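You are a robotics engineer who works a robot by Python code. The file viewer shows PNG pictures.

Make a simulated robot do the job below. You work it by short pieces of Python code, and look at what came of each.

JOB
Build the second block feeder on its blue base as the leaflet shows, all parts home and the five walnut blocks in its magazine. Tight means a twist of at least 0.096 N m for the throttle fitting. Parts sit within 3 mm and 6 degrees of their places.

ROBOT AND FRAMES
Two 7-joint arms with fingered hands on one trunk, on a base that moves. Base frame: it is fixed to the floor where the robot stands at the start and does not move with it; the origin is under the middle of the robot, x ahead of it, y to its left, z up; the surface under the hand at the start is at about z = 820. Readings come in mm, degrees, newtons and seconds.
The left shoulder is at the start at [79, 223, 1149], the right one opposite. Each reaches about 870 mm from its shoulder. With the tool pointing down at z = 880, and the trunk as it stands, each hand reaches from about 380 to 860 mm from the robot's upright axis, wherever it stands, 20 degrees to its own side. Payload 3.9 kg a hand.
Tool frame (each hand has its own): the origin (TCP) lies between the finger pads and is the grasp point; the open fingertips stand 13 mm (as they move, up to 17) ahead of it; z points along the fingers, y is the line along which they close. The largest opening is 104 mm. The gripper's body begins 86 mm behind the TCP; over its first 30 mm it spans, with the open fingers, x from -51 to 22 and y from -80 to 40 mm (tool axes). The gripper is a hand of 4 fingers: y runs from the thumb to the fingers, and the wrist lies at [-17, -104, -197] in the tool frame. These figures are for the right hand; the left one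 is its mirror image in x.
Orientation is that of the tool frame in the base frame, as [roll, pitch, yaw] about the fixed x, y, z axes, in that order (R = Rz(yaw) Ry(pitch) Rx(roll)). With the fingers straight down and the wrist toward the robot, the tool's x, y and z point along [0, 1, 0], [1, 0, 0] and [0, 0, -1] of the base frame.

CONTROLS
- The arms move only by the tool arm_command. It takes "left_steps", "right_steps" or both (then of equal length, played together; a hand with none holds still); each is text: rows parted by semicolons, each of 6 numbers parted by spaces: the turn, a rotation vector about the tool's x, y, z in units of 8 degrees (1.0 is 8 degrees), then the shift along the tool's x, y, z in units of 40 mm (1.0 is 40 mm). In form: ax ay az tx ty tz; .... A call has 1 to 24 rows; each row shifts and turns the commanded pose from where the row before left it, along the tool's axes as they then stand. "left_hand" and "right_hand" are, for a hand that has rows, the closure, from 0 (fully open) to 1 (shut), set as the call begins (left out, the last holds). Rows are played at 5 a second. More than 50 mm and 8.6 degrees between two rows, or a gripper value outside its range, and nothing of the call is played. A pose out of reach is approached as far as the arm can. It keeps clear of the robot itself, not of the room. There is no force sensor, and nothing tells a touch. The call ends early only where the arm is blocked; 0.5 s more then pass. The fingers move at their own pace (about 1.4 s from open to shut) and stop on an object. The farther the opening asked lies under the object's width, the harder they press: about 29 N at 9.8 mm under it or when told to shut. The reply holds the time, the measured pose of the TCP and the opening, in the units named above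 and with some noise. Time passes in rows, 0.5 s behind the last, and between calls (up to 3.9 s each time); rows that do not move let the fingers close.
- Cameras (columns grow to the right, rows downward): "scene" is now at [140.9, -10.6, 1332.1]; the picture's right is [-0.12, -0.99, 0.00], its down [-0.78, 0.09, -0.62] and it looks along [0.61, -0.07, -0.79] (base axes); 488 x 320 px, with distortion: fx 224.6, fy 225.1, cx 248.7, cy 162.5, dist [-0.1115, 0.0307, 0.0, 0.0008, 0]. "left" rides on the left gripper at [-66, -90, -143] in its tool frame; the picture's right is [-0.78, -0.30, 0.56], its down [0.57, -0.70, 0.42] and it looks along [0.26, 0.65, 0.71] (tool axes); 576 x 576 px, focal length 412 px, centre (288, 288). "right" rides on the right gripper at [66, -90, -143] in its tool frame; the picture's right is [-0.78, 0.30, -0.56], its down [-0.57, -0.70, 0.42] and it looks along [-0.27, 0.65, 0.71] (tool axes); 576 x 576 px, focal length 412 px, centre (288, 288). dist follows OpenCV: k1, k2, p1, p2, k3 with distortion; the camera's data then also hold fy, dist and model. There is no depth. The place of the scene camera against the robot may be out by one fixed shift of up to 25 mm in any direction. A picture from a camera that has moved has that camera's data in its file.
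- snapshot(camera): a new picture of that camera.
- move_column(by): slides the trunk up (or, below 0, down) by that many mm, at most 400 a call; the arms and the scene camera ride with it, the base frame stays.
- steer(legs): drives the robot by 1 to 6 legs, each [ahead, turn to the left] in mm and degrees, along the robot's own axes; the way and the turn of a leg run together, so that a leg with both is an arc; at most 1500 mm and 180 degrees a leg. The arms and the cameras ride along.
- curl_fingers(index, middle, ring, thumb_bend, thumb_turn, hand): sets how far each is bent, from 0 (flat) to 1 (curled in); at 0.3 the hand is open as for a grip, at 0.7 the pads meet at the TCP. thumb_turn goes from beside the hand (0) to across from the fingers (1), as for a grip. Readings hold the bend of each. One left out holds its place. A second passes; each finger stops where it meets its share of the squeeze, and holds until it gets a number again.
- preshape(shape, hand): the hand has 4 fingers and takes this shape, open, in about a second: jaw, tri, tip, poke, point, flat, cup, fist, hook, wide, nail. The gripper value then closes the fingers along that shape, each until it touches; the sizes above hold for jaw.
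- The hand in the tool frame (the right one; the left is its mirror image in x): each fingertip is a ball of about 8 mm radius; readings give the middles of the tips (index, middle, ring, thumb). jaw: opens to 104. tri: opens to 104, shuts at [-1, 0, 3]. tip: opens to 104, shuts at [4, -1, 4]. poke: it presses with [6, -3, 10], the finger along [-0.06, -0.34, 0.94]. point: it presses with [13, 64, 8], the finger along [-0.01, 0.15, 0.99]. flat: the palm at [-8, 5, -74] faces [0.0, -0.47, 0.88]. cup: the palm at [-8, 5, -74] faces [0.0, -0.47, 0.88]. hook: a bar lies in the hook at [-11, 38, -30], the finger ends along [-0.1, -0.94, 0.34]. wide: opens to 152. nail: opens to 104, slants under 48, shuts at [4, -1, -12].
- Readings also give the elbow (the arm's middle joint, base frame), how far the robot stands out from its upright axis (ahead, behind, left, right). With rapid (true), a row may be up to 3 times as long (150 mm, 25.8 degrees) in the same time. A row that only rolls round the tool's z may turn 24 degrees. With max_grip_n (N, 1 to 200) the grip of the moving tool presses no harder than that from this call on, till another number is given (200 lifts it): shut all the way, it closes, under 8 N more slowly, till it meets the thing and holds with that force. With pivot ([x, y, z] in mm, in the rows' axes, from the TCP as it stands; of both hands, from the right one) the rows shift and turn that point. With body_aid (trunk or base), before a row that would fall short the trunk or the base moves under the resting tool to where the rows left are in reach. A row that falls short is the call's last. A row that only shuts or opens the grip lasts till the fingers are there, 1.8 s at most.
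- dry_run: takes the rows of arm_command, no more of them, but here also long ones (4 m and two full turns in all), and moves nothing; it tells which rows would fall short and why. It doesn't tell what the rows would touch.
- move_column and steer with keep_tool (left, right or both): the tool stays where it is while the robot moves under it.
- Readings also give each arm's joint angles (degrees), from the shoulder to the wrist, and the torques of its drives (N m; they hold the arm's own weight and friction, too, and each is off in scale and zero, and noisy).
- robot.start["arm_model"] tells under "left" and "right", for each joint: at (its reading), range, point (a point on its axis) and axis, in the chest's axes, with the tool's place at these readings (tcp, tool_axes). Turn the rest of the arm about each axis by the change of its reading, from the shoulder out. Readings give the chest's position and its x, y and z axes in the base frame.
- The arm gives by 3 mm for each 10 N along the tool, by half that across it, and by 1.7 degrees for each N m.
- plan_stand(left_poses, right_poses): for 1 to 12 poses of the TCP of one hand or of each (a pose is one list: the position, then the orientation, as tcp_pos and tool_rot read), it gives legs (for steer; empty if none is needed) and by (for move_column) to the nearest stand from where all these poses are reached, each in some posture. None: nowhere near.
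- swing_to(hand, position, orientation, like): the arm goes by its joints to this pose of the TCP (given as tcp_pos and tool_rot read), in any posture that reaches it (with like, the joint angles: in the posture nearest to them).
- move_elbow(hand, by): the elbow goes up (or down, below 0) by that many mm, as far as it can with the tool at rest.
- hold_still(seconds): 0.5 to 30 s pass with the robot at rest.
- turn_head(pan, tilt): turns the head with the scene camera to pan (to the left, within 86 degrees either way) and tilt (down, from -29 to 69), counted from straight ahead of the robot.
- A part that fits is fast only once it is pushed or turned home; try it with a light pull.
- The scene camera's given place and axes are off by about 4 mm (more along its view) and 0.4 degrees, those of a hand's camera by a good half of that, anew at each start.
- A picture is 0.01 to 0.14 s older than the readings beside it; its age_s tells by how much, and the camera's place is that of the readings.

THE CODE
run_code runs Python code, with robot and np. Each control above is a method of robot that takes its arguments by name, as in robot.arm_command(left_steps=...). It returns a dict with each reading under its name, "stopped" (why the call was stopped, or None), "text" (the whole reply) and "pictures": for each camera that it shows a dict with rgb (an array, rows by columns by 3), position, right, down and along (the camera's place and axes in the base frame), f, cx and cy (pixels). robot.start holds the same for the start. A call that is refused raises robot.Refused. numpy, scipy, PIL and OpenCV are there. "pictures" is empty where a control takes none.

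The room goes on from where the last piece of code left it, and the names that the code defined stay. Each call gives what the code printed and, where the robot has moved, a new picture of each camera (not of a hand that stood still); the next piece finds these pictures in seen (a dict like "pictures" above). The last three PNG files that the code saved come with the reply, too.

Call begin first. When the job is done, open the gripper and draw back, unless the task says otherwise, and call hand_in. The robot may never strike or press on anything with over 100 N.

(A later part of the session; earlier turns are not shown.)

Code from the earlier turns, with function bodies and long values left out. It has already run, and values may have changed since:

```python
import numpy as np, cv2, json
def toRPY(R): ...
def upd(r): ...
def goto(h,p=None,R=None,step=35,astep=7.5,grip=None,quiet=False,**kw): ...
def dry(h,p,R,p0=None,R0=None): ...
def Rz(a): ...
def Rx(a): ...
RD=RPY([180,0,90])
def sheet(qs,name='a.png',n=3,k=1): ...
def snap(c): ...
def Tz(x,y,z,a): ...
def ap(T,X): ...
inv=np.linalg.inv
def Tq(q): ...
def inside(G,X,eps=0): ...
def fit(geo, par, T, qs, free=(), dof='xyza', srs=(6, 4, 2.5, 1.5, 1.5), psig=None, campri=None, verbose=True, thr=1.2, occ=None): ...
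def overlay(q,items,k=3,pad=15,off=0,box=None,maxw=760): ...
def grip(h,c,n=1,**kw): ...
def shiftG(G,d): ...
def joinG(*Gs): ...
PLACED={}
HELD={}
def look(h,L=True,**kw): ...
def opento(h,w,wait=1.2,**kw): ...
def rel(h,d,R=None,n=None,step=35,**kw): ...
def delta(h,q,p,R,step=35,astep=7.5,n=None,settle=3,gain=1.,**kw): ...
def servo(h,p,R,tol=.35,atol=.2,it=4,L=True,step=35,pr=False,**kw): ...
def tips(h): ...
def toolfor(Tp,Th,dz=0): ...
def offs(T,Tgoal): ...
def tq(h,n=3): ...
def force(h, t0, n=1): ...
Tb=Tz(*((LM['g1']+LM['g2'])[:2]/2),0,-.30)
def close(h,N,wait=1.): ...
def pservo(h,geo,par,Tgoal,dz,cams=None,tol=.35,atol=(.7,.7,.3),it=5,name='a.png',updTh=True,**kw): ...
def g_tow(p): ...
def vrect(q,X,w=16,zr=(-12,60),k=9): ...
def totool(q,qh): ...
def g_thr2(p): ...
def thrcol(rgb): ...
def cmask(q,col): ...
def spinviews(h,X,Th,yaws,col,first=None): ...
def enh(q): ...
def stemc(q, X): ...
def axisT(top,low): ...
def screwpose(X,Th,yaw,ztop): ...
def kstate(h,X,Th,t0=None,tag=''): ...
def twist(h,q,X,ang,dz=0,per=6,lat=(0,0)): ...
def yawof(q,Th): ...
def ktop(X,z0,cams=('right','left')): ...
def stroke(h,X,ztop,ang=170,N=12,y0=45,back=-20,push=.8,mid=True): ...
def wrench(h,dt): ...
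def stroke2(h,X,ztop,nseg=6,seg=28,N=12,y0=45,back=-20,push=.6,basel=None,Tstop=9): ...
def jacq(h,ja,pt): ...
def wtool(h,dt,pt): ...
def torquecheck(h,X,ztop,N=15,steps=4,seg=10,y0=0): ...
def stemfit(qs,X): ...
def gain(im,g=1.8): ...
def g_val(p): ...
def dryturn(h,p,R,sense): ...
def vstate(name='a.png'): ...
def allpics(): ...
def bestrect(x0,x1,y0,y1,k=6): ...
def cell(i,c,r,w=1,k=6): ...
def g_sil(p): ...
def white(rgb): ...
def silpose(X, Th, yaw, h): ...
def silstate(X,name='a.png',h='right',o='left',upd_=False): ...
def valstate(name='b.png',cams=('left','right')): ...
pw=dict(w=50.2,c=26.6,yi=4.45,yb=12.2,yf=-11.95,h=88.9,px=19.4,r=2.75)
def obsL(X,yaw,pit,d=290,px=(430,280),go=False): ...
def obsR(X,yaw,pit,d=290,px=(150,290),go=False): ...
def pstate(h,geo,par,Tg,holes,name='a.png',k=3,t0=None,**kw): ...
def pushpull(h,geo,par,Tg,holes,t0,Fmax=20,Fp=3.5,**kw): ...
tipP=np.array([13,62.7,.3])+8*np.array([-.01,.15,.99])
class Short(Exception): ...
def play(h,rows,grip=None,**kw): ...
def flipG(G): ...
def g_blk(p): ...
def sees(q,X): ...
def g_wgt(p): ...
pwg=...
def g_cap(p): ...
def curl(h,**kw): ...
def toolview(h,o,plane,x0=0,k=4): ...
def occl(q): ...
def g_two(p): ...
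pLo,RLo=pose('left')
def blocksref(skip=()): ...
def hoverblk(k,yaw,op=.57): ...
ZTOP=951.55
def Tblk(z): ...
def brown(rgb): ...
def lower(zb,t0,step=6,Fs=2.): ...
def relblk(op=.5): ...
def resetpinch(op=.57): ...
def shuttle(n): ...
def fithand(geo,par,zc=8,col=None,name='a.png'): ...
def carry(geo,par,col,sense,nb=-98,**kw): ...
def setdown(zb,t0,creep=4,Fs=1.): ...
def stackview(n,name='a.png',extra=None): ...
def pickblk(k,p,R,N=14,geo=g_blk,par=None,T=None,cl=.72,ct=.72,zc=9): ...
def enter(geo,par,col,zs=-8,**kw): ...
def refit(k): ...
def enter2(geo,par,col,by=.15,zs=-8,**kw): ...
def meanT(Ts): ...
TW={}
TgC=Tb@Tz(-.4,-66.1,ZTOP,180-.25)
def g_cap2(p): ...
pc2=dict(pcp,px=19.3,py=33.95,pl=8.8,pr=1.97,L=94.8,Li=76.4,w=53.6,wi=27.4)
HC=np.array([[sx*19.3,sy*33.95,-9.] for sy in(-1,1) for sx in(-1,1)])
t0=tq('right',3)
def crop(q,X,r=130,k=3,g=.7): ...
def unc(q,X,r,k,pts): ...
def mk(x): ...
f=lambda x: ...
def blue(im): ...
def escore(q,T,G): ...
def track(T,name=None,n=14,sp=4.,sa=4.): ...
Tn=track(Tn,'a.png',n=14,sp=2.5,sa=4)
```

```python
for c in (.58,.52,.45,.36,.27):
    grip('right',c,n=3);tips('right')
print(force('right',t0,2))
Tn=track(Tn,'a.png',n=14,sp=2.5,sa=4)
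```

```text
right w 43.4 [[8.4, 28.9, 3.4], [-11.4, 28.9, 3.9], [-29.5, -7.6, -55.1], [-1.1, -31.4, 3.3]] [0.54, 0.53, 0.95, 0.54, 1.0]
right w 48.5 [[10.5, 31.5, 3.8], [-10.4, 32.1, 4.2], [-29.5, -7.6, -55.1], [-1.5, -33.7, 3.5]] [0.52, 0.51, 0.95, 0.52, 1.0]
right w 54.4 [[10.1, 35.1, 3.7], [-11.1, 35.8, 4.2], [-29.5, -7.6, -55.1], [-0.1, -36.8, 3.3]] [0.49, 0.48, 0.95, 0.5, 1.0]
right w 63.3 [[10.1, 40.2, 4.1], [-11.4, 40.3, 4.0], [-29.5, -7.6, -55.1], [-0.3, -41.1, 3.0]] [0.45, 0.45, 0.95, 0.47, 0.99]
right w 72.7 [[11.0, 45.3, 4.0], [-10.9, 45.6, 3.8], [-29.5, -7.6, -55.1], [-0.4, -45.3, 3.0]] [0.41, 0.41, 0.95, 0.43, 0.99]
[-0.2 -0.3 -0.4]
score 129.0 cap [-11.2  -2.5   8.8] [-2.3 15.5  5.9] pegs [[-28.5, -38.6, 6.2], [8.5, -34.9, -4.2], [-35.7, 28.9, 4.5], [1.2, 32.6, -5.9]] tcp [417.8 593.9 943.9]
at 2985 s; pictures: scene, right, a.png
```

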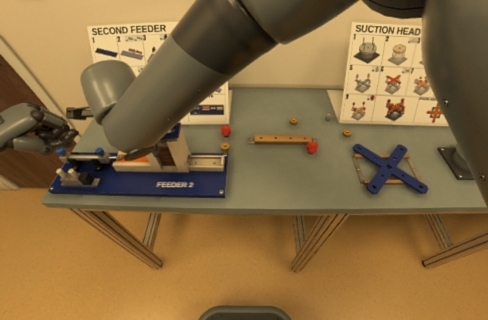

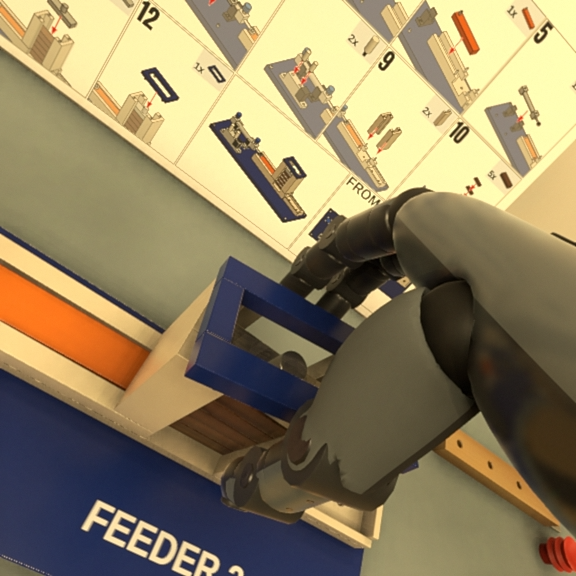

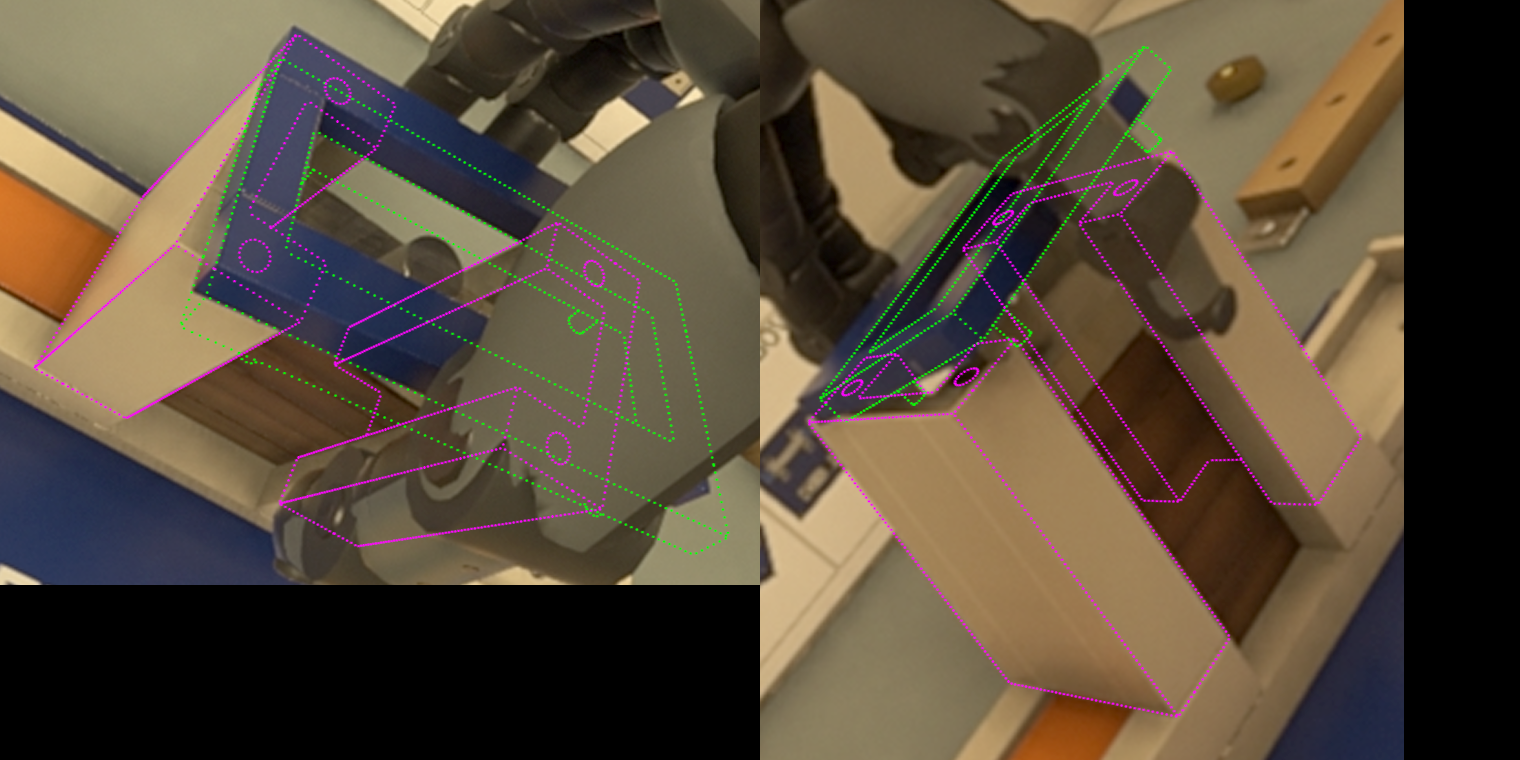

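```python
Tn=mk(np.array([-2.5,-1.5,7,-2.5,11,6]));Tn=track(Tn,'a.png',n=10,sp=1.5,sa=3)
print(ap(inv(Tblk(ZTOP))@Tn,np.array([[26.8,10,4],[26.8,-10,4],[-26.8,0,4]])))
```

```text
score 230.0 cap [-3.3 -1.5  6.7] [-1.1 10.7  7. ] pegs [[-19.6, -37.7, 1.8], [18.0, -33.1, -5.5], [-28.0, 29.6, 1.2], [9.6, 34.2, -6.0]] tcp [417.8 593.9 943.9]
[[ 22.3  11.8   5.5]
 [ 24.8  -8.1   5.7]
 [-28.7  -4.5  15.6]]
at 2985 s; pictures: a.png
```

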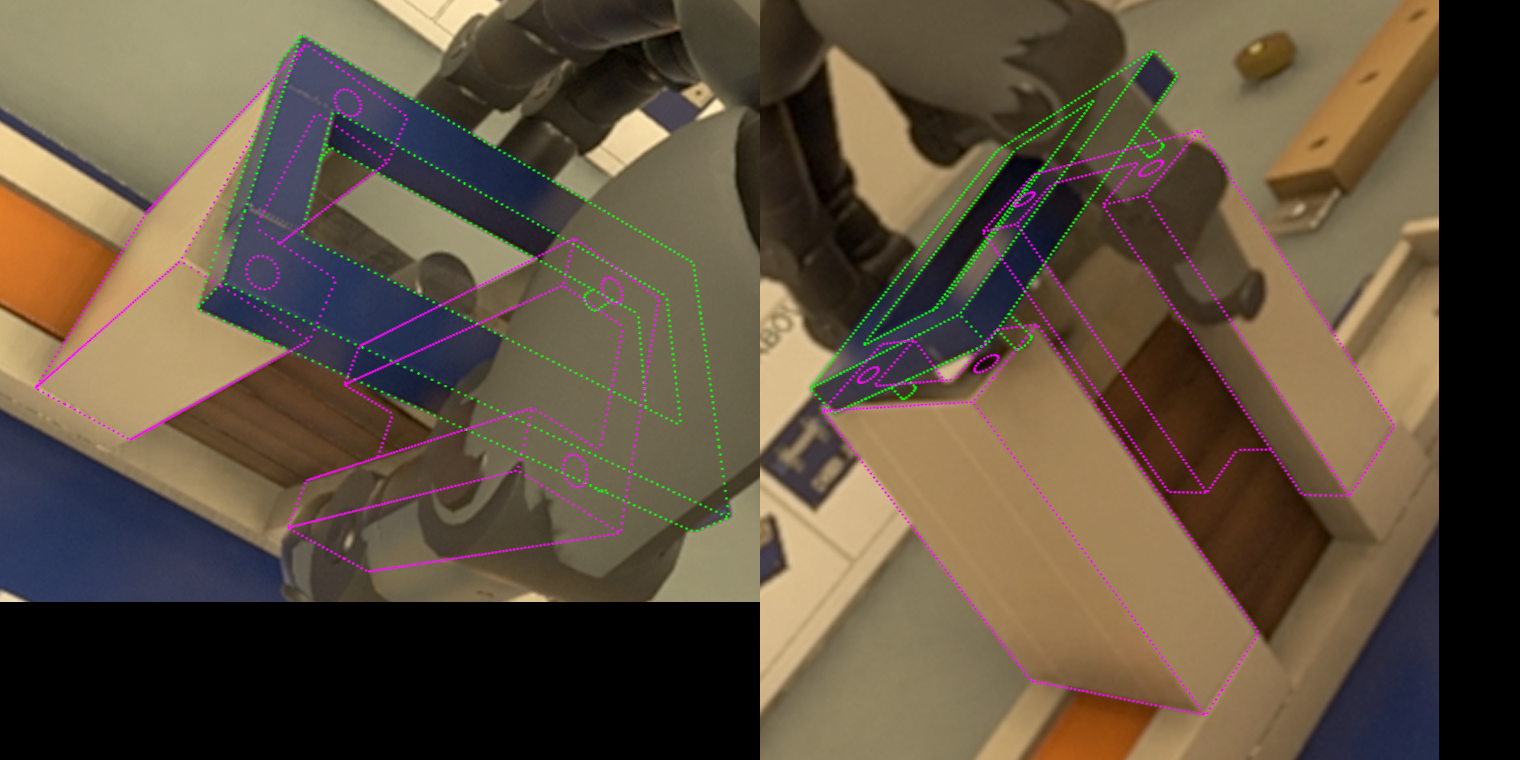

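```python
Tf=Tn@Tz(0,0,0,180)
Th0=np.array([[0,-1,0,0],[-1,0,0,0.],[0,0,-1,7.6],[0,0,0,1.]])
p,R=toolfor(Tf,Th0);print(p,toRPY(R),dry('right',p,R)[:30])
rel('right',[0,0,22],step=6);print(force('right',t0,2))
q=servo('right',p,R,tol=.5,atol=.6,it=3,step=5)
Tn=track(Tn,'a.png',n=2,sp=1,sa=1);print((inv(Tq(q))@Tn@Tz(0,0,0,180)).round(2).tolist())
```

```text
[417.6 592.5 965.7] [-169.2    0.5   96.5] every row is in reach
right fi
[-0.1 -0.  -0.5]
 servo end 3 [417.4, 592.5, 965.5] [-0.19, -0.02, -0.18] [0.06, -0.14, -0.16]
score 295.0 cap [-3.1 -1.5  6.6] [-1.1 10.7  7.1] pegs [[-19.4, -37.8, 1.6], [18.3, -33.1, -5.6], [-27.9, 29.6, 1.1], [9.8, 34.3, -6.1]] tcp [417.4 592.5 965.5]
[[-0.0, -1.0, 0.0, -0.06], [-1.0, 0.0, 0.0, 0.34], [-0.0, -0.0, -1.0, 7.45], [0.0, 0.0, 0.0, 1.0]]
at 2990 s; pictures: scene, right, a.png
```

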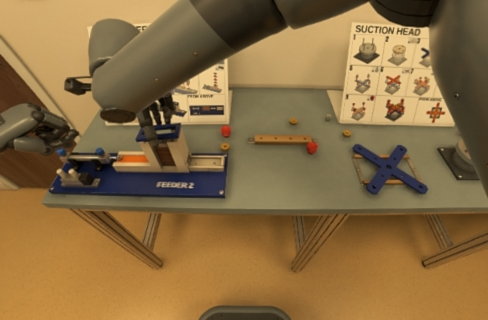

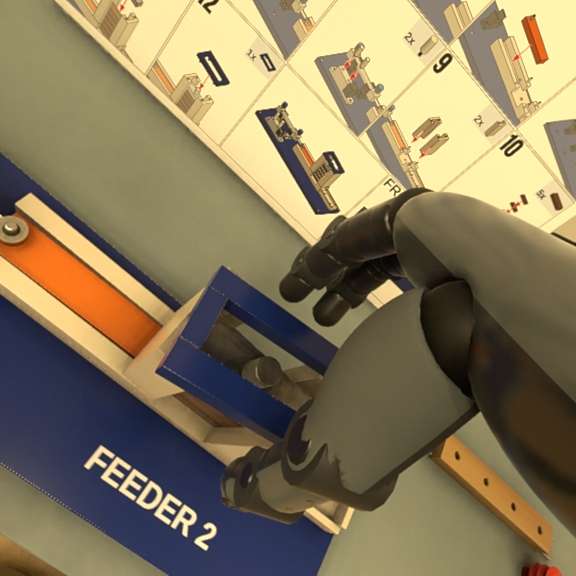

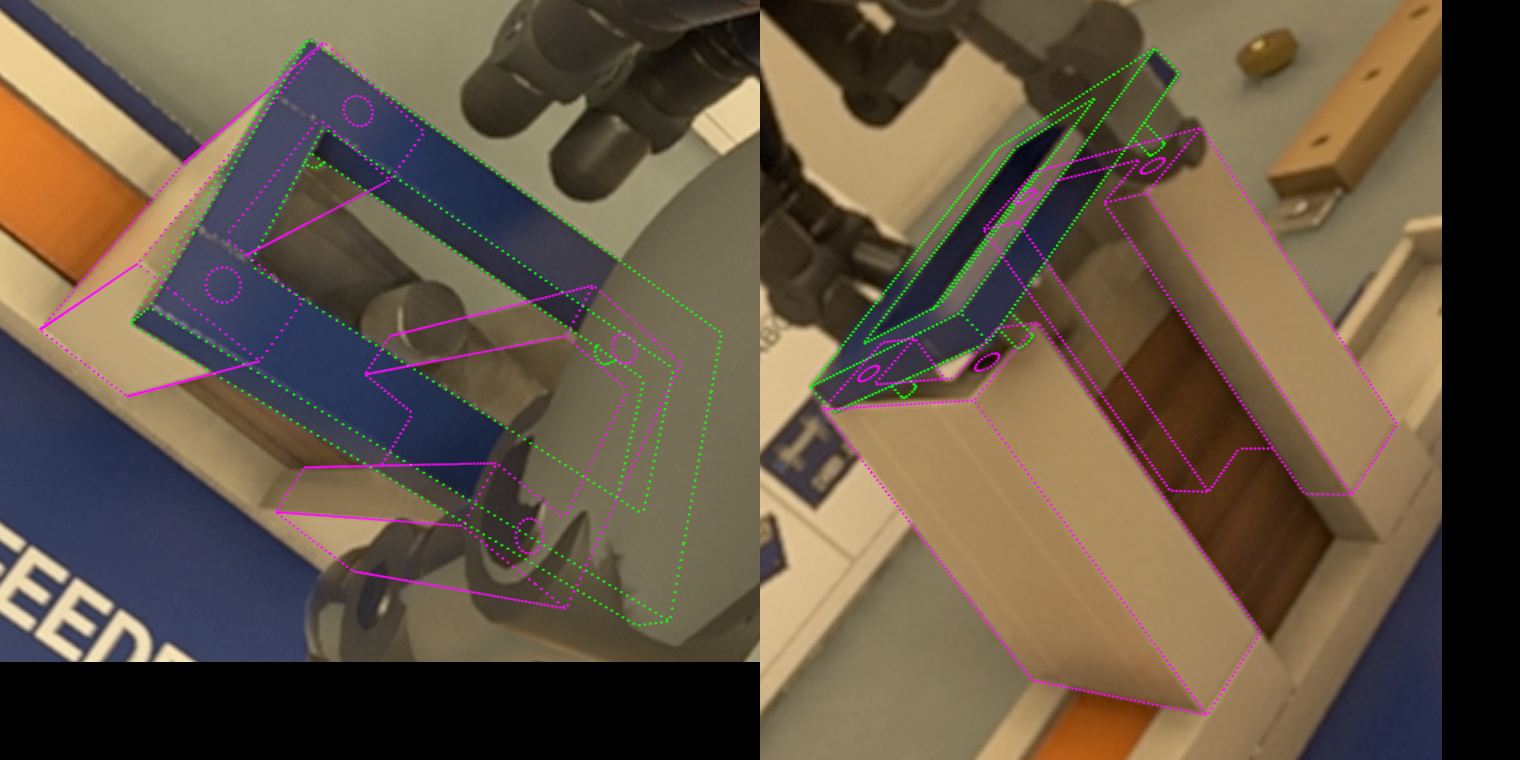

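```python
rel('right',list(q['R'][:,1]*1.3),step=2)
opento('right',60,wait=.6)
t0=tq('right',3)
close('right',14,wait=1.2)
HELD['right']=(g_cap2(pc2),inv(Tq(look('right')))@Tn@Tz(0,0,0,180))
T,e,a,F=pstate('right',g_cap2,pc2,TgC,HC,k=4,t0=t0)
for i in range(7):
    if abs(F).max()>4: break
    rel('right',[.2-.15*F[0],-.15*F[1],2.5],step=2);T,e,a,F=pstate('right',g_cap2,pc2,TgC,HC,k=4,t0=t0)
tips('right');print(HELD['right'][1].round(3).tolist())
```

```text
right w 47.7 [[9.7, 30.8, 4.0], [-10.8, 30.4, 3.9], [-29.9, -4.4, -64.0], [-1.1, -34.1, 3.7]] [0.52, 0.52, 1.0, 0.51, 1.0]
e [-2.8, -1.8, 6.7] a [1.3, -10.1, 7.5] holes [[-9.2, 0.2, 3.1], [-8.3, -4.8, 9.9], [-0.3, 0.7, 3.8], [0.6, -4.3, 10.6]] F [0.3, 0.0, 0.1] inh 7.1
e [-1.9, -2.6, 8.5] a [0.3, -10.0, 7.4] holes [[-8.2, -0.5, 5.5], [-7.4, -5.5, 12.2], [0.5, -0.0, 5.1], [1.4, -5.0, 11.8]] F [-0.1, -0.0, 1.0] inh 7.2
e [-1.1, -2.0, 10.9] a [0.3, -10.0, 7.4] holes [[-7.5, 0.1, 7.8], [-6.6, -4.9, 14.5], [1.3, 0.6, 7.5], [2.2, -4.4, 14.1]] F [0.4, -0.1, 0.4] inh 7.2
e [-1.4, -1.0, 13.7] a [1.0, -10.0, 6.4] holes [[-7.2, 0.6, 10.2], [-6.4, -3.6, 16.9], [0.4, 1.0, 10.7], [1.2, -3.2, 17.4]] F [0.6, 0.1, 0.0] inh 7.4
e [-2.3, -2.4, 15.8] a [1.0, -10.0, 6.4] holes [[-8.0, -0.7, 12.3], [-7.2, -4.9, 19.0], [-0.4, -0.4, 12.8], [0.4, -4.6, 19.5]] F [0.0, 0.1, 0.3] inh 7.4
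e [-1.9, -2.1, 17.8] a [1.0, -10.1, 6.7] holes [[-7.8, -0.4, 14.3], [-7.0, -4.8, 21.1], [0.2, 0.0, 14.8], [1.0, -4.4, 21.5]] F [-0.3, -0.1, 0.8] inh 7.4
e [-1.6, -2.5, 20.6] a [0.7, -10.3, 8.0] holes [[-8.4, -0.3, 17.3], [-7.4, -5.6, 24.2], [1.1, 0.3, 17.3], [2.1, -5.0, 24.2]] F [-0.2, 0.0, 0.7] inh 7.4
e [-1.3, -1.6, 23.4] a [0.8, -10.1, 7.1] holes [[-7.5, 0.3, 20.0], [-6.7, -4.4, 26.8], [0.9, 0.7, 20.2], [1.8, -4.0, 27.0]] F [-0.4, -0.1, 0.9] inh 7.5
right w 47.1 [[9.7, 30.8, 4.0], [-11.4, 31.7, 3.7], [-29.6, -3.4, -64.3], [0.5, -33.8, 4.0]] [0.52, 0.52, 1.0, 0.51, 1.0]
[[-0.005, -1.0, -0.004, -0.366], [-1.0, 0.005, -0.008, -0.453], [0.009, 0.004, -1.0, 7.453], [0.0, 0.0, 0.0, 1.0]]
at 3004 s; pictures: scene, right, a.png
```

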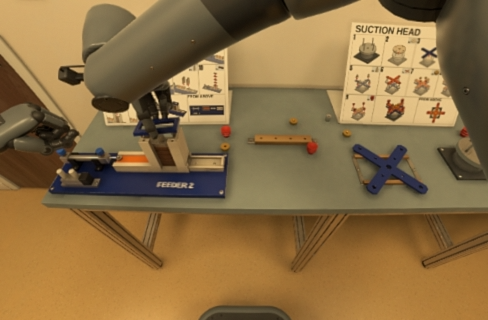

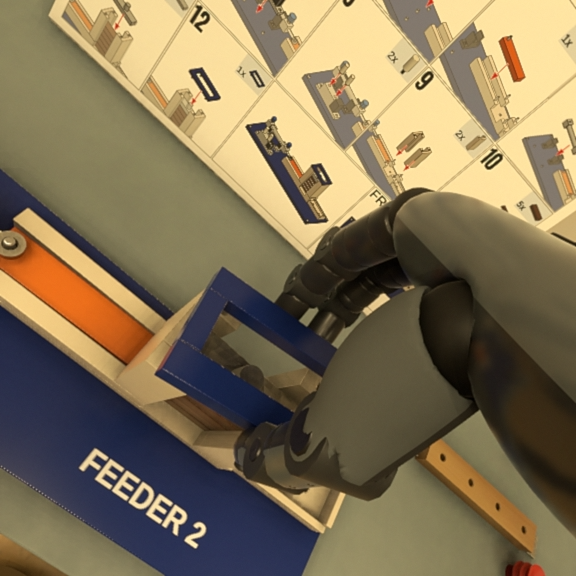

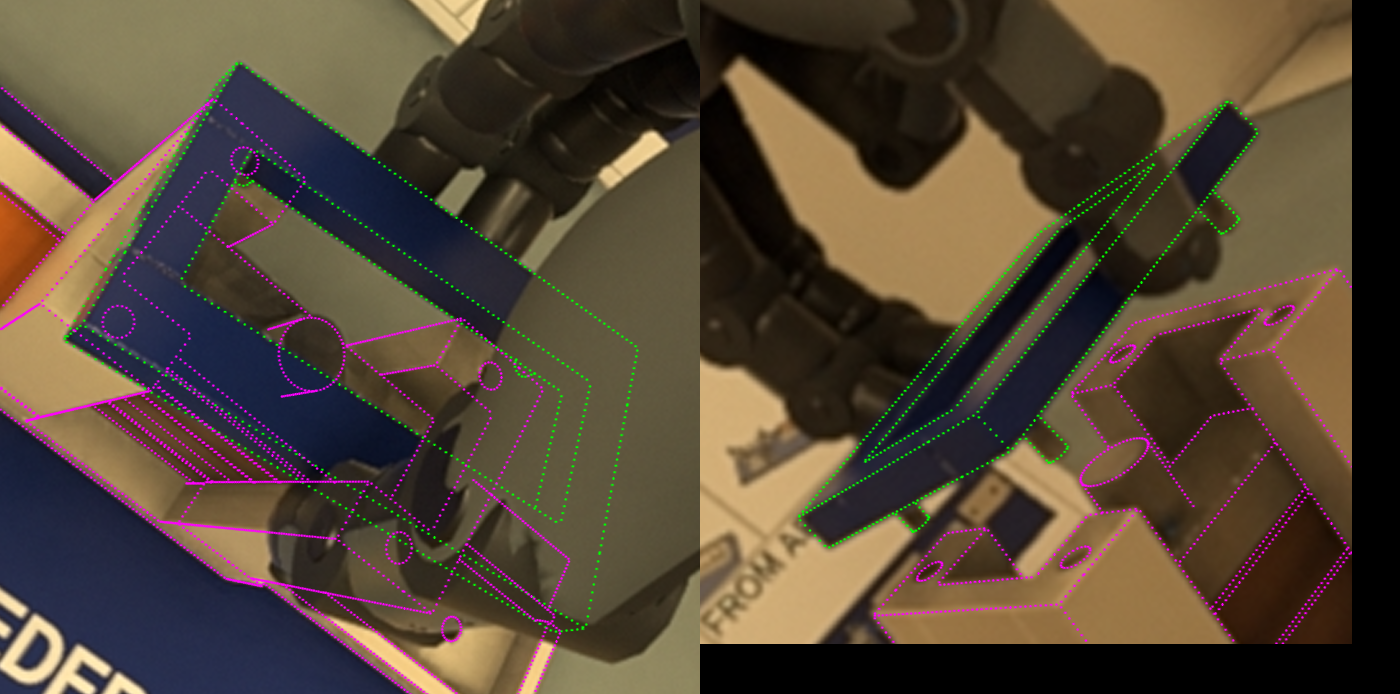

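```python
T,qs=pservo('right',g_cap2,pc2,TgC,26,it=2,k=4,atol=(.6,.6,.3),tol=.6)
qs=[look('right'),look('left')]
Gc=g_cap2(pc2);Ti=inv(T)
for nm,(x,y,yaw) in dict(A=(.05,-32.37,0),B=(-.34,-99.87,180)).items():
    T0=Tb@Tz(x,y,ZTOP-pw['h'],yaw)
    oth=joinG(*[PLACED[k] for k in PLACED if k!='tow'+nm])
    Tt,_=fit(g_tow,pw,T0,qs,dof='xyzrpa',psig=[1,1,1,1,1,1],campri=.15,occ=lambda X:inside(oth,ap(inv(Tb),X),.3)|inside(Gc,ap(Ti,X),-1))
    TW[nm]=Tt;print(nm,ap(inv(Tb)@Tt,np.array([[19.4,0,pw['h']],[-19.4,0,pw['h']]])).round(2).tolist(),offs(Tt,T0))
oth=joinG(*[PLACED[k] for k in PLACED if k!='wgt'])
Tw_,_=fit(g_wgt,pwg,Tblk(920.3),qs,dof='xyzrpa',psig=[1,1,2,2,2,1],campri=.15,occ=lambda X:inside(oth,ap(inv(Tb),X),.3)|inside(Gc,ap(Ti,X),-1));print(offs(Tw_,Tblk(920.3)))
sheet([overlay(q,[(g_tow(pw),TW['A']),(g_tow(pw),TW['B']),(g_wgt(pwg),Tw_)],k=3,maxw=700) for q in qs],'b.png',n=2)
```

```text
part 0 [1.26, 1.6, -2.6] [0.76, -10.13, 7.11]
 part 1 [-0.11, 0.1, -0.17] [0.15, -0.25, 0.08]
fit n [171, 190] inl 0.86 med 0.20 pos [420.28, 627.36, 862.02] rpy [0.07, -0.23, -1.14] sd [0.2, 0.14, 0.22, 0.07, 0.11, 0.1] {} off 0.0
A [[19.41, -32.85, 951.79], [-19.39, -32.28, 951.64]] (array([ 0.3, -0.1,  0.2]), array([ 0.1, -0.2, -0.8]))
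fit n [77, 193] inl 0.80 med 0.20 pos [419.48, 559.67, 861.8] rpy [-0.08, -0.11, 179.0] sd [0.29, 0.35, 0.26, 0.25, 0.21, 0.19] {} off 0.0
B [[-19.31, -100.04, 951.54], [19.48, -100.52, 951.46]] (array([-0.3,  0.3, -0.1]), array([-0.1, -0.1, -0.7]))
fit n [19, 46] inl 0.97 med 0.14 pos [420.6, 593.5, 920.37] rpy [-0.01, -0.29, -1.53] sd [0.24, 0.45, 0.32, 0.44, 0.63, 0.54] {} off 0.0
(array([ 1. , -0.2,  0.1]), array([-0. , -0.3, -1. ]))
at 3005 s; pictures: scene, right, a.png, b.png
```

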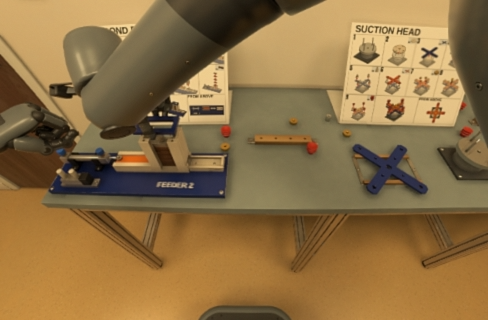

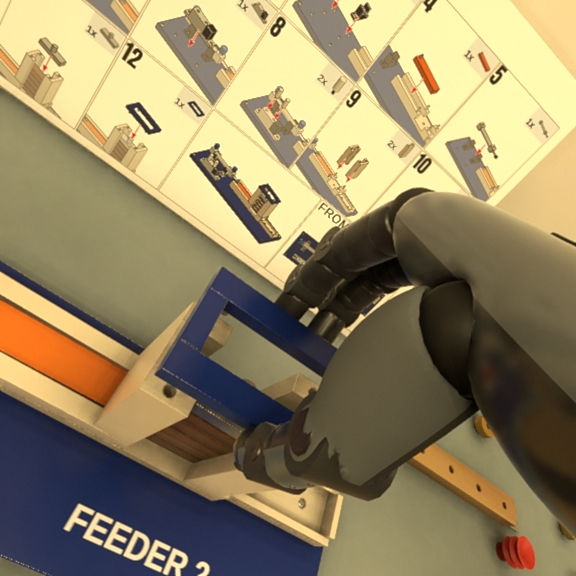

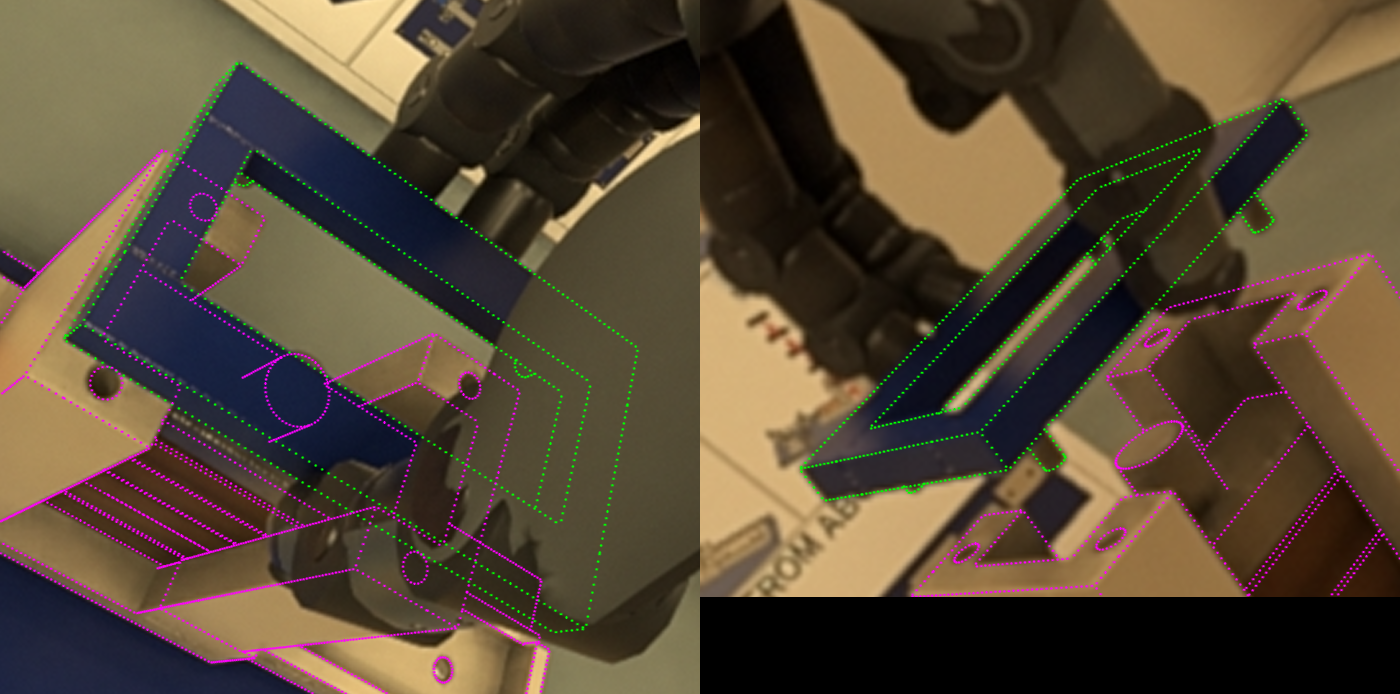

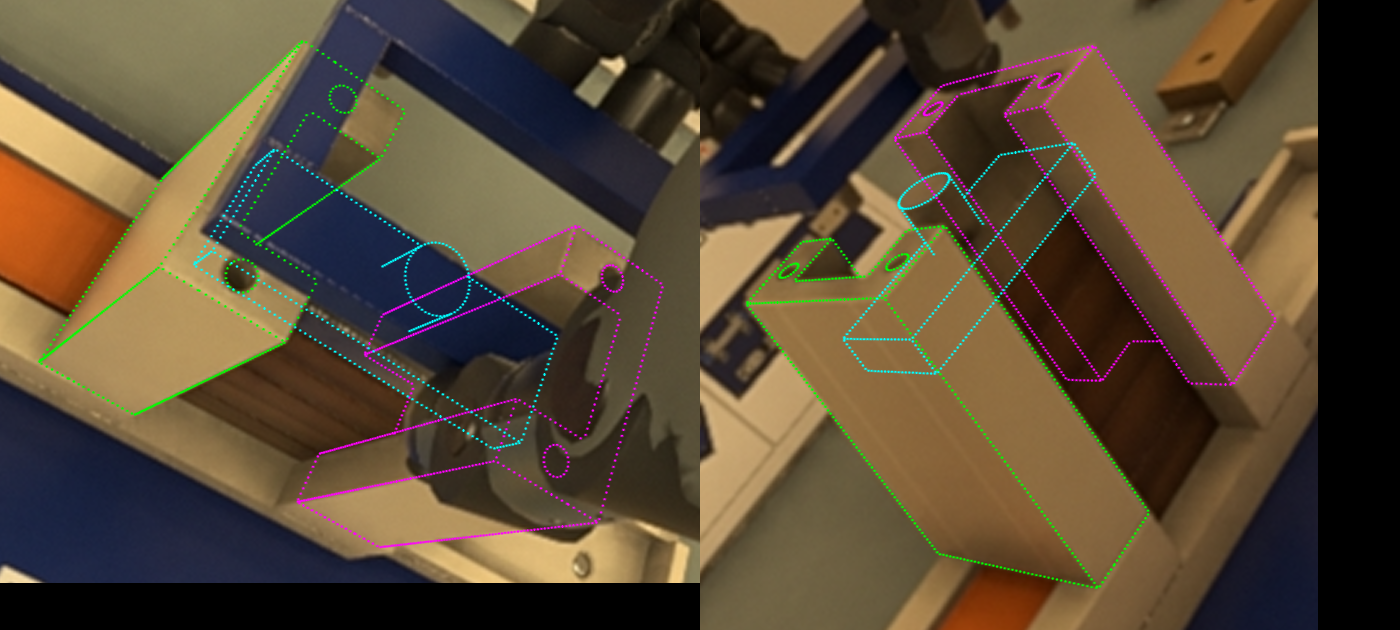

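```python
TgC=Tb@Tz(-.15,-66.3,ZTOP,180-.15)
T,qs=pservo('right',g_cap2,pc2,TgC,14,it=3,k=4,atol=(.6,.6,.3),tol=.4)
T,e,a,F=pstate('right',g_cap2,pc2,TgC,HC,k=4)
t0=tq('right',3)
for i in range(16):
    lat=-.45*e[:2]*(abs(e[:2])>.25)
    dz=-2. if (abs(e[:2]).max()<.55 or e[2]>12.5 or e[2]<8) else -.3
    rel('right',[lat[0],lat[1],dz],step=2)
    T,e,a,F=pstate('right',g_cap2,pc2,TgC,HC,k=4,t0=t0)
    if F[2]<-2 or abs(a).max()>2.5: break
```

```text
part 0 [0.12, -0.09, 11.81] [0.16, -0.24, -0.01]
 part 1 [0.15, 0.66, 0.27] [0.17, -0.35, 0.05]
 part 2 [-0.31, -0.51, 0.04] [0.16, -0.32, 0.03]
 part 3 [-0.52, 0.54, 0.69] [0.11, -0.32, 0.04]
e [0.5, -0.5, 14.7] a [0.1, -0.3, 0.0] holes [[0.5, -0.5, 14.5], [0.5, -0.6, 14.7], [0.5, -0.5, 14.6], [0.5, -0.6, 14.9]] F [0.0, 0.0, 0.0] inh 7.4
e [-0.5, -0.0, 12.5] a [0.2, -0.3, 0.0] holes [[-0.6, -0.0, 12.2], [-0.6, -0.0, 12.5], [-0.6, -0.0, 12.5], [-0.6, -0.0, 12.7]] F [0.5, 0.2, -0.3] inh 7.4
e [-0.1, 0.4, 10.3] a [0.2, -0.4, 0.0] holes [[-0.2, 0.4, 10.1], [-0.2, 0.4, 10.3], [-0.2, 0.4, 10.3], [-0.2, 0.4, 10.6]] F [0.3, 0.2, -0.1] inh 7.3
e [-0.0, -0.3, 9.0] a [0.2, -0.4, -0.0] holes [[-0.1, -0.3, 8.7], [-0.1, -0.3, 9.0], [-0.1, -0.3, 8.9], [-0.1, -0.3, 9.2]] F [0.5, 0.2, -0.6] inh 7.3
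e [0.2, 0.3, 6.7] a [0.2, -0.3, -0.0] holes [[0.2, 0.2, 6.4], [0.2, 0.2, 6.6], [0.1, 0.2, 6.7], [0.1, 0.2, 6.9]] F [0.3, 0.2, -0.3] inh 7.2
e [0.6, -0.4, 4.0] a [-0.1, -0.3, -0.1] holes [[0.6, -0.4, 4.0], [0.6, -0.3, 4.2], [0.5, -0.4, 3.9], [0.5, -0.3, 4.0]] F [0.3, -0.4, 0.1] inh 7.5
e [-0.5, 0.1, 1.7] a [0.1, -0.5, 0.1] holes [[-0.7, 0.1, 1.5], [-0.7, 0.0, 1.8], [-0.5, 0.1, 1.6], [-0.5, 0.0, 1.9]] F [-1.1, -0.2, 0.4] inh 7.4
e [-0.4, 0.1, 1.2] a [0.2, -0.0, 0.1] holes [[-0.5, 0.1, 1.1], [-0.5, 0.0, 1.1], [-0.3, 0.1, 1.3], [-0.3, 0.0, 1.4]] F [-0.3, -0.6, -2.3] inh 7.2
at 3018 s; pictures: scene, right, a.png
```

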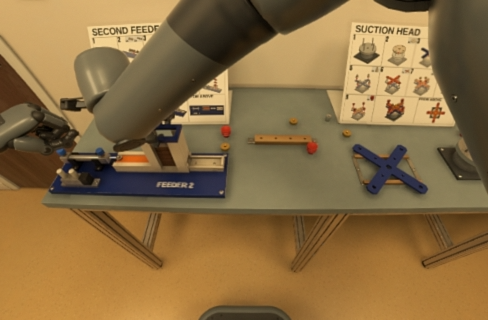

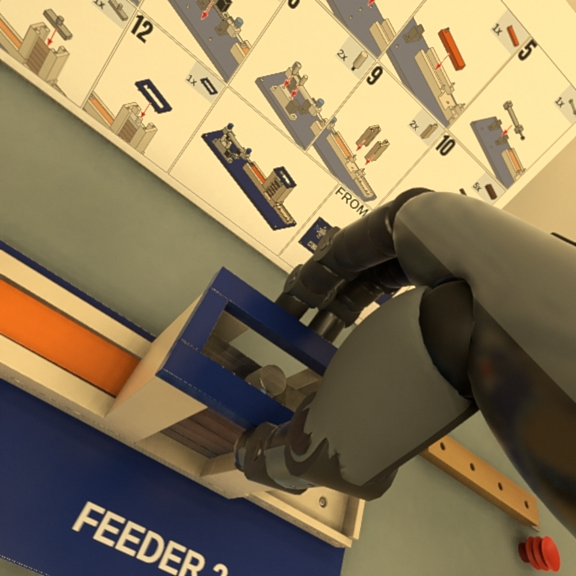

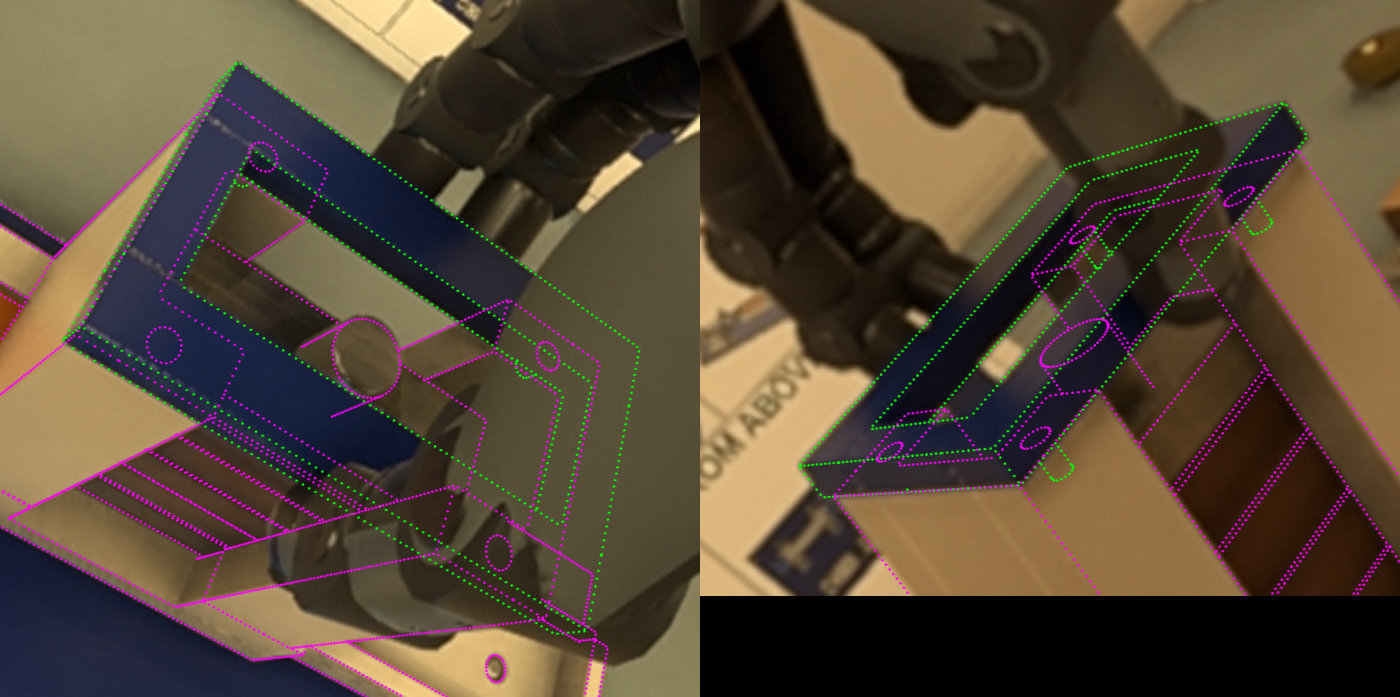

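```python
opento('right',70,wait=1.);HELD.pop('right',None);tips('right')
rel('right',[0,0,20],step=6);rel('right',[0,0,30],step=12)
def capstate(name='a.png',cams=('right','left'),k=5):
    qs=[look(c) for c in cams];Gw=joinG(*[PLACED[k_] for k_ in PLACED if k_!='cap'])
    T,_=fit(g_cap,pc2,TgC@Tz(0,0,.8,0),qs,dof='xyzrpa',psig=[1,1,1.5,2,2,2],campri=.15,srs=(3,2.5,1.5,1.5),verbose=False,occ=lambda X:inside(Gw,ap(inv(Tb),X),.3))
    e,a=offs(T,TgC);print('cap',(T[:3,3]-TgC[:3,3]).round(2).tolist(),a.round(2).tolist(),[q['d'].round(1).tolist() for q in qs])
    if name: sheet([overlay(q,[(g_cap(pc2),T)],k=k,maxw=760,pad=25) for q in qs],name,n=len(qs))
    return T
Tcap=capstate()
print(tipP,pLo,toRPY(RLo),snap('left')['position'])
```

```text
right w 72.2 [[10.6, 42.3, 4.0], [-10.8, 42.3, 4.1], [-30.7, -7.5, -54.3], [0.1, -44.1, 2.1]] [0.43, 0.43, 0.95, 0.42, 0.99]
cap [-0.69, -0.05, 1.27] [0.19, -0.06, 0.19] [[-0.0, -0.7, -0.6], [-0.7, 0.1, -0.4]]
[12.9 63.9  8.2] [ 351.7  742.6 1008.7] [144.   0.  52.] [ 187.7  788.1 1070.6]
at 3023 s; pictures: scene, right, a.png
```

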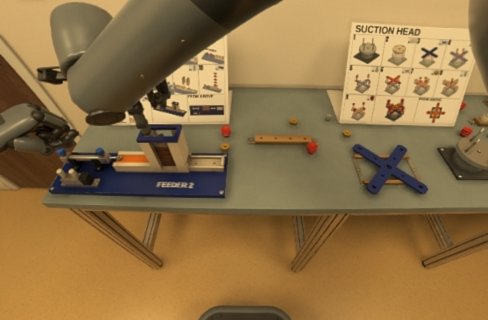

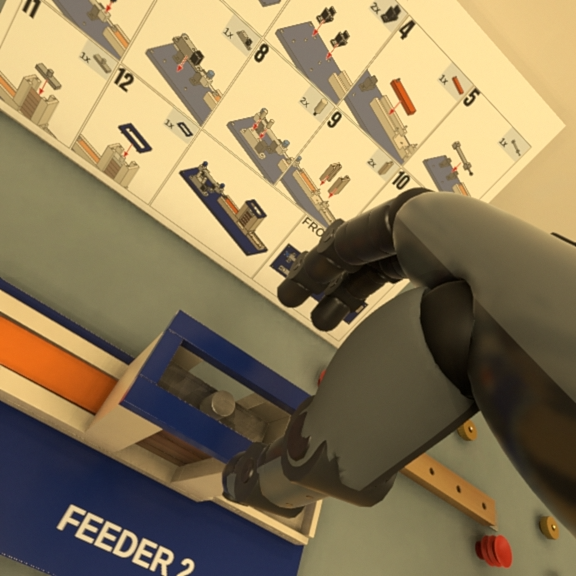

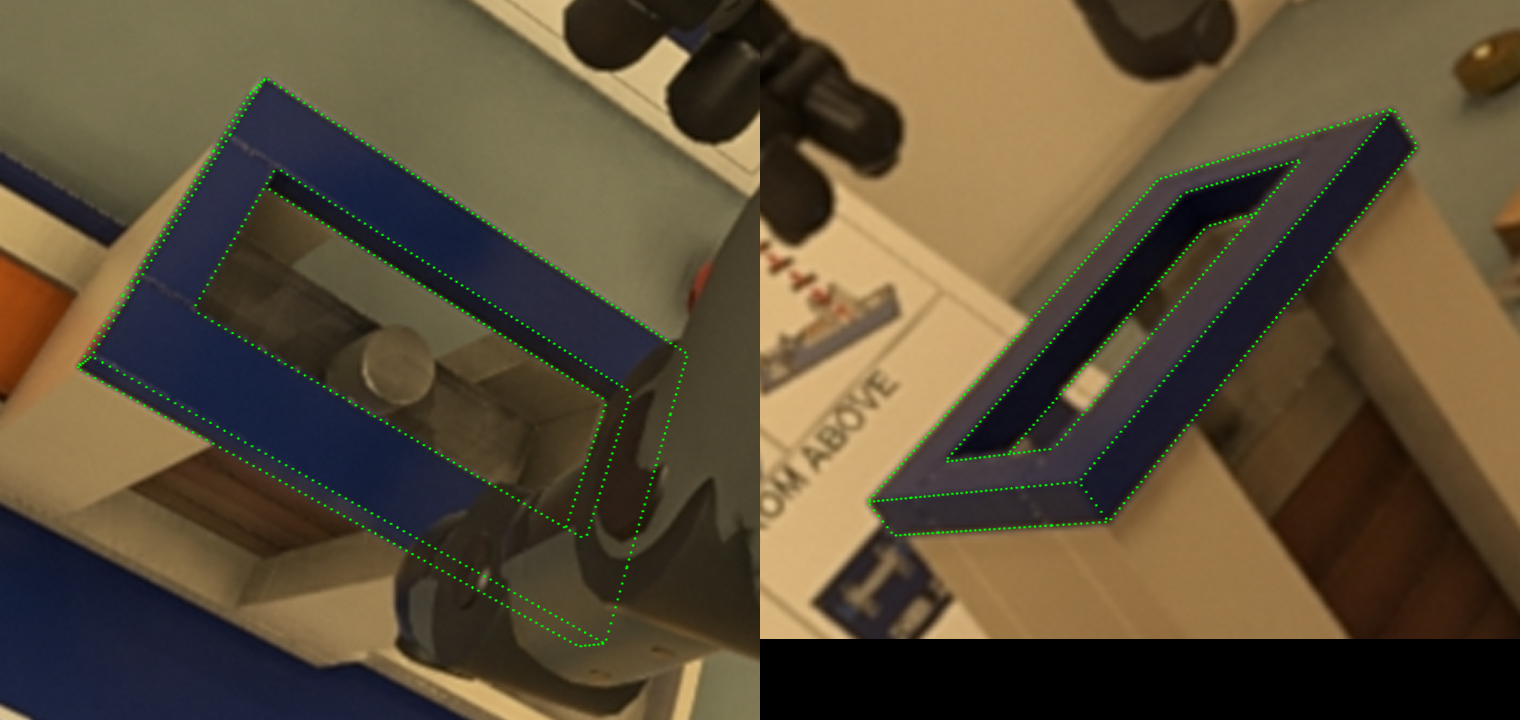

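```python
PLACED['cap']=shiftG(g_cap(pc2),[-.5,-66.3,ZTOP+1.1])
rel('right',[0,0,25],step=12)
upd(robot.preshape(shape='point',hand='right'));tips('right')
RP=Rz(0)@RD@Rx(8.6)
def presscap(x,y,Fg=32,name='a.png'):
    X=ap(TgC@Tz(0,0,0,180),np.array([[x,y,9.]]))[0];p=X-RP@tipP
    goto('right',p+[0,0,25],RP,step=15,quiet=True);q=servo('right',p+[0,0,9],RP,tol=.6,atol=1,it=3,step=8)
    t0=tq('right',3);delta('right',q,p+[0,0,2],RP,step=4);tot=0;F=np.zeros(3)
    while tot<36:
        st=3 if F[2]<-3 else 2
        rel('right',[-.1*F[0],-.1*F[1],-st],step=3);tot+=st;F=force('right',t0,2);q=look('right')
        tip=q['tcp']+q['R']@q['tips'][0]
        print(tot,'tip',(tip-X).round(1).tolist(),F.round(1).tolist(),end=' ');capstate(name=None)
        if -F[2]>Fg or np.hypot(*F[:2])>6 or np.hypot(*(tip-X)[:2])>4.5: break
    capstate(name=name)
    rel('right',[0,0,tot-2],step=4);rel('right',[0,0,16],step=8)
    return capstate(name=None)
Tcap=presscap(-19.4,30)
```

```text
right w 0.1 [[13.0, 66.4, -0.7], [-11.4, -6.3, -54.4], [-29.5, -11.0, -54.5], [21.5, 40.1, -21.4]] [0.27, 0.99, 0.96, 0.15, 0.84]
 servo end 1 [338.4, 611.1, 987.4] [-0.06, 0.35, 0.13] [0.03, 0.11, 0.27]
2 tip [1.1, -1.2, 8.2] [0.1, 0.0, -0.5] cap [-0.38, -0.03, 1.09] [0.24, -0.06, 0.15] [[0.1, 0.8, -0.4], [-0.7, 0.0, -0.4]]
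4 tip [1.2, -1.0, 6.9] [0.6, 0.3, -2.7] cap [-0.4, -0.01, 1.11] [0.19, -0.06, 0.19] [[-0.1, -0.1, 0.1], [-0.7, -0.0, -0.4]]
6 tip [0.2, -0.4, 6.3] [0.9, 0.0, -5.1] cap [-0.22, 0.12, 1.09] [0.17, -0.07, 0.02] [[-1.0, -0.1, -0.5], [-0.7, -0.0, -0.4]]
9 tip [0.4, -0.3, 5.6] [0.4, 0.1, -8.6] cap [-0.26, 0.22, 1.14] [0.21, -0.02, -0.04] [[-1.2, 0.1, 0.5], [-0.2, 0.2, -0.1]]
12 tip [0.5, -0.4, 5.2] [0.3, -1.1, -11.8] cap [-0.19, 0.18, 1.14] [0.21, 0.05, -0.03] [[-0.2, 0.4, -0.5], [-0.1, 0.2, -0.1]]
15 tip [0.7, -0.1, 5.0] [1.6, -0.8, -17.2] cap [-0.08, 0.35, 1.06] [0.19, -0.03, -0.05] [[0.3, 0.4, -0.3], [-0.2, -0.0, -0.4]]
18 tip [2.3, 0.4, 5.5] [0.6, -1.0, -20.8] cap [-0.27, 0.43, 1.17] [0.12, -0.04, -0.0] [[-0.4, -0.4, 0.0], [-0.2, 0.0, -0.4]]
21 tip [2.1, 0.5, 5.2] [1.5, 0.0, -25.0] cap [-0.21, 0.45, 1.12] [0.14, -0.04, -0.05] [[0.1, 0.4, -0.4], [-0.3, -0.6, -0.0]]
24 tip [1.6, 0.7, 5.6] [1.8, -0.1, -29.4] cap [-0.18, 0.5, 1.11] [0.09, -0.07, 0.03] [[-0.3, 0.1, 0.0], [-0.6, -0.6, 0.0]]
27 tip [1.9, 1.2, 4.5] [2.5, -1.0, -33.3] cap [-0.02, 0.48, 1.11] [0.17, -0.01, -0.04] [[-0.1, 0.4, -0.3], [0.2, -0.5, 0.0]]
cap [-0.02, 0.49, 1.11] [0.16, -0.01, -0.05] [[-0.1, 0.4, -0.3], [0.2, -0.5, 0.0]]
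cap [-0.28, 0.49, 1.17] [0.18, -0.12, 0.24] [[-0.8, -0.7, -0.3], [0.0, -0.0, 0.1]]
at 3045 s; pictures: scene, right, a.png
```

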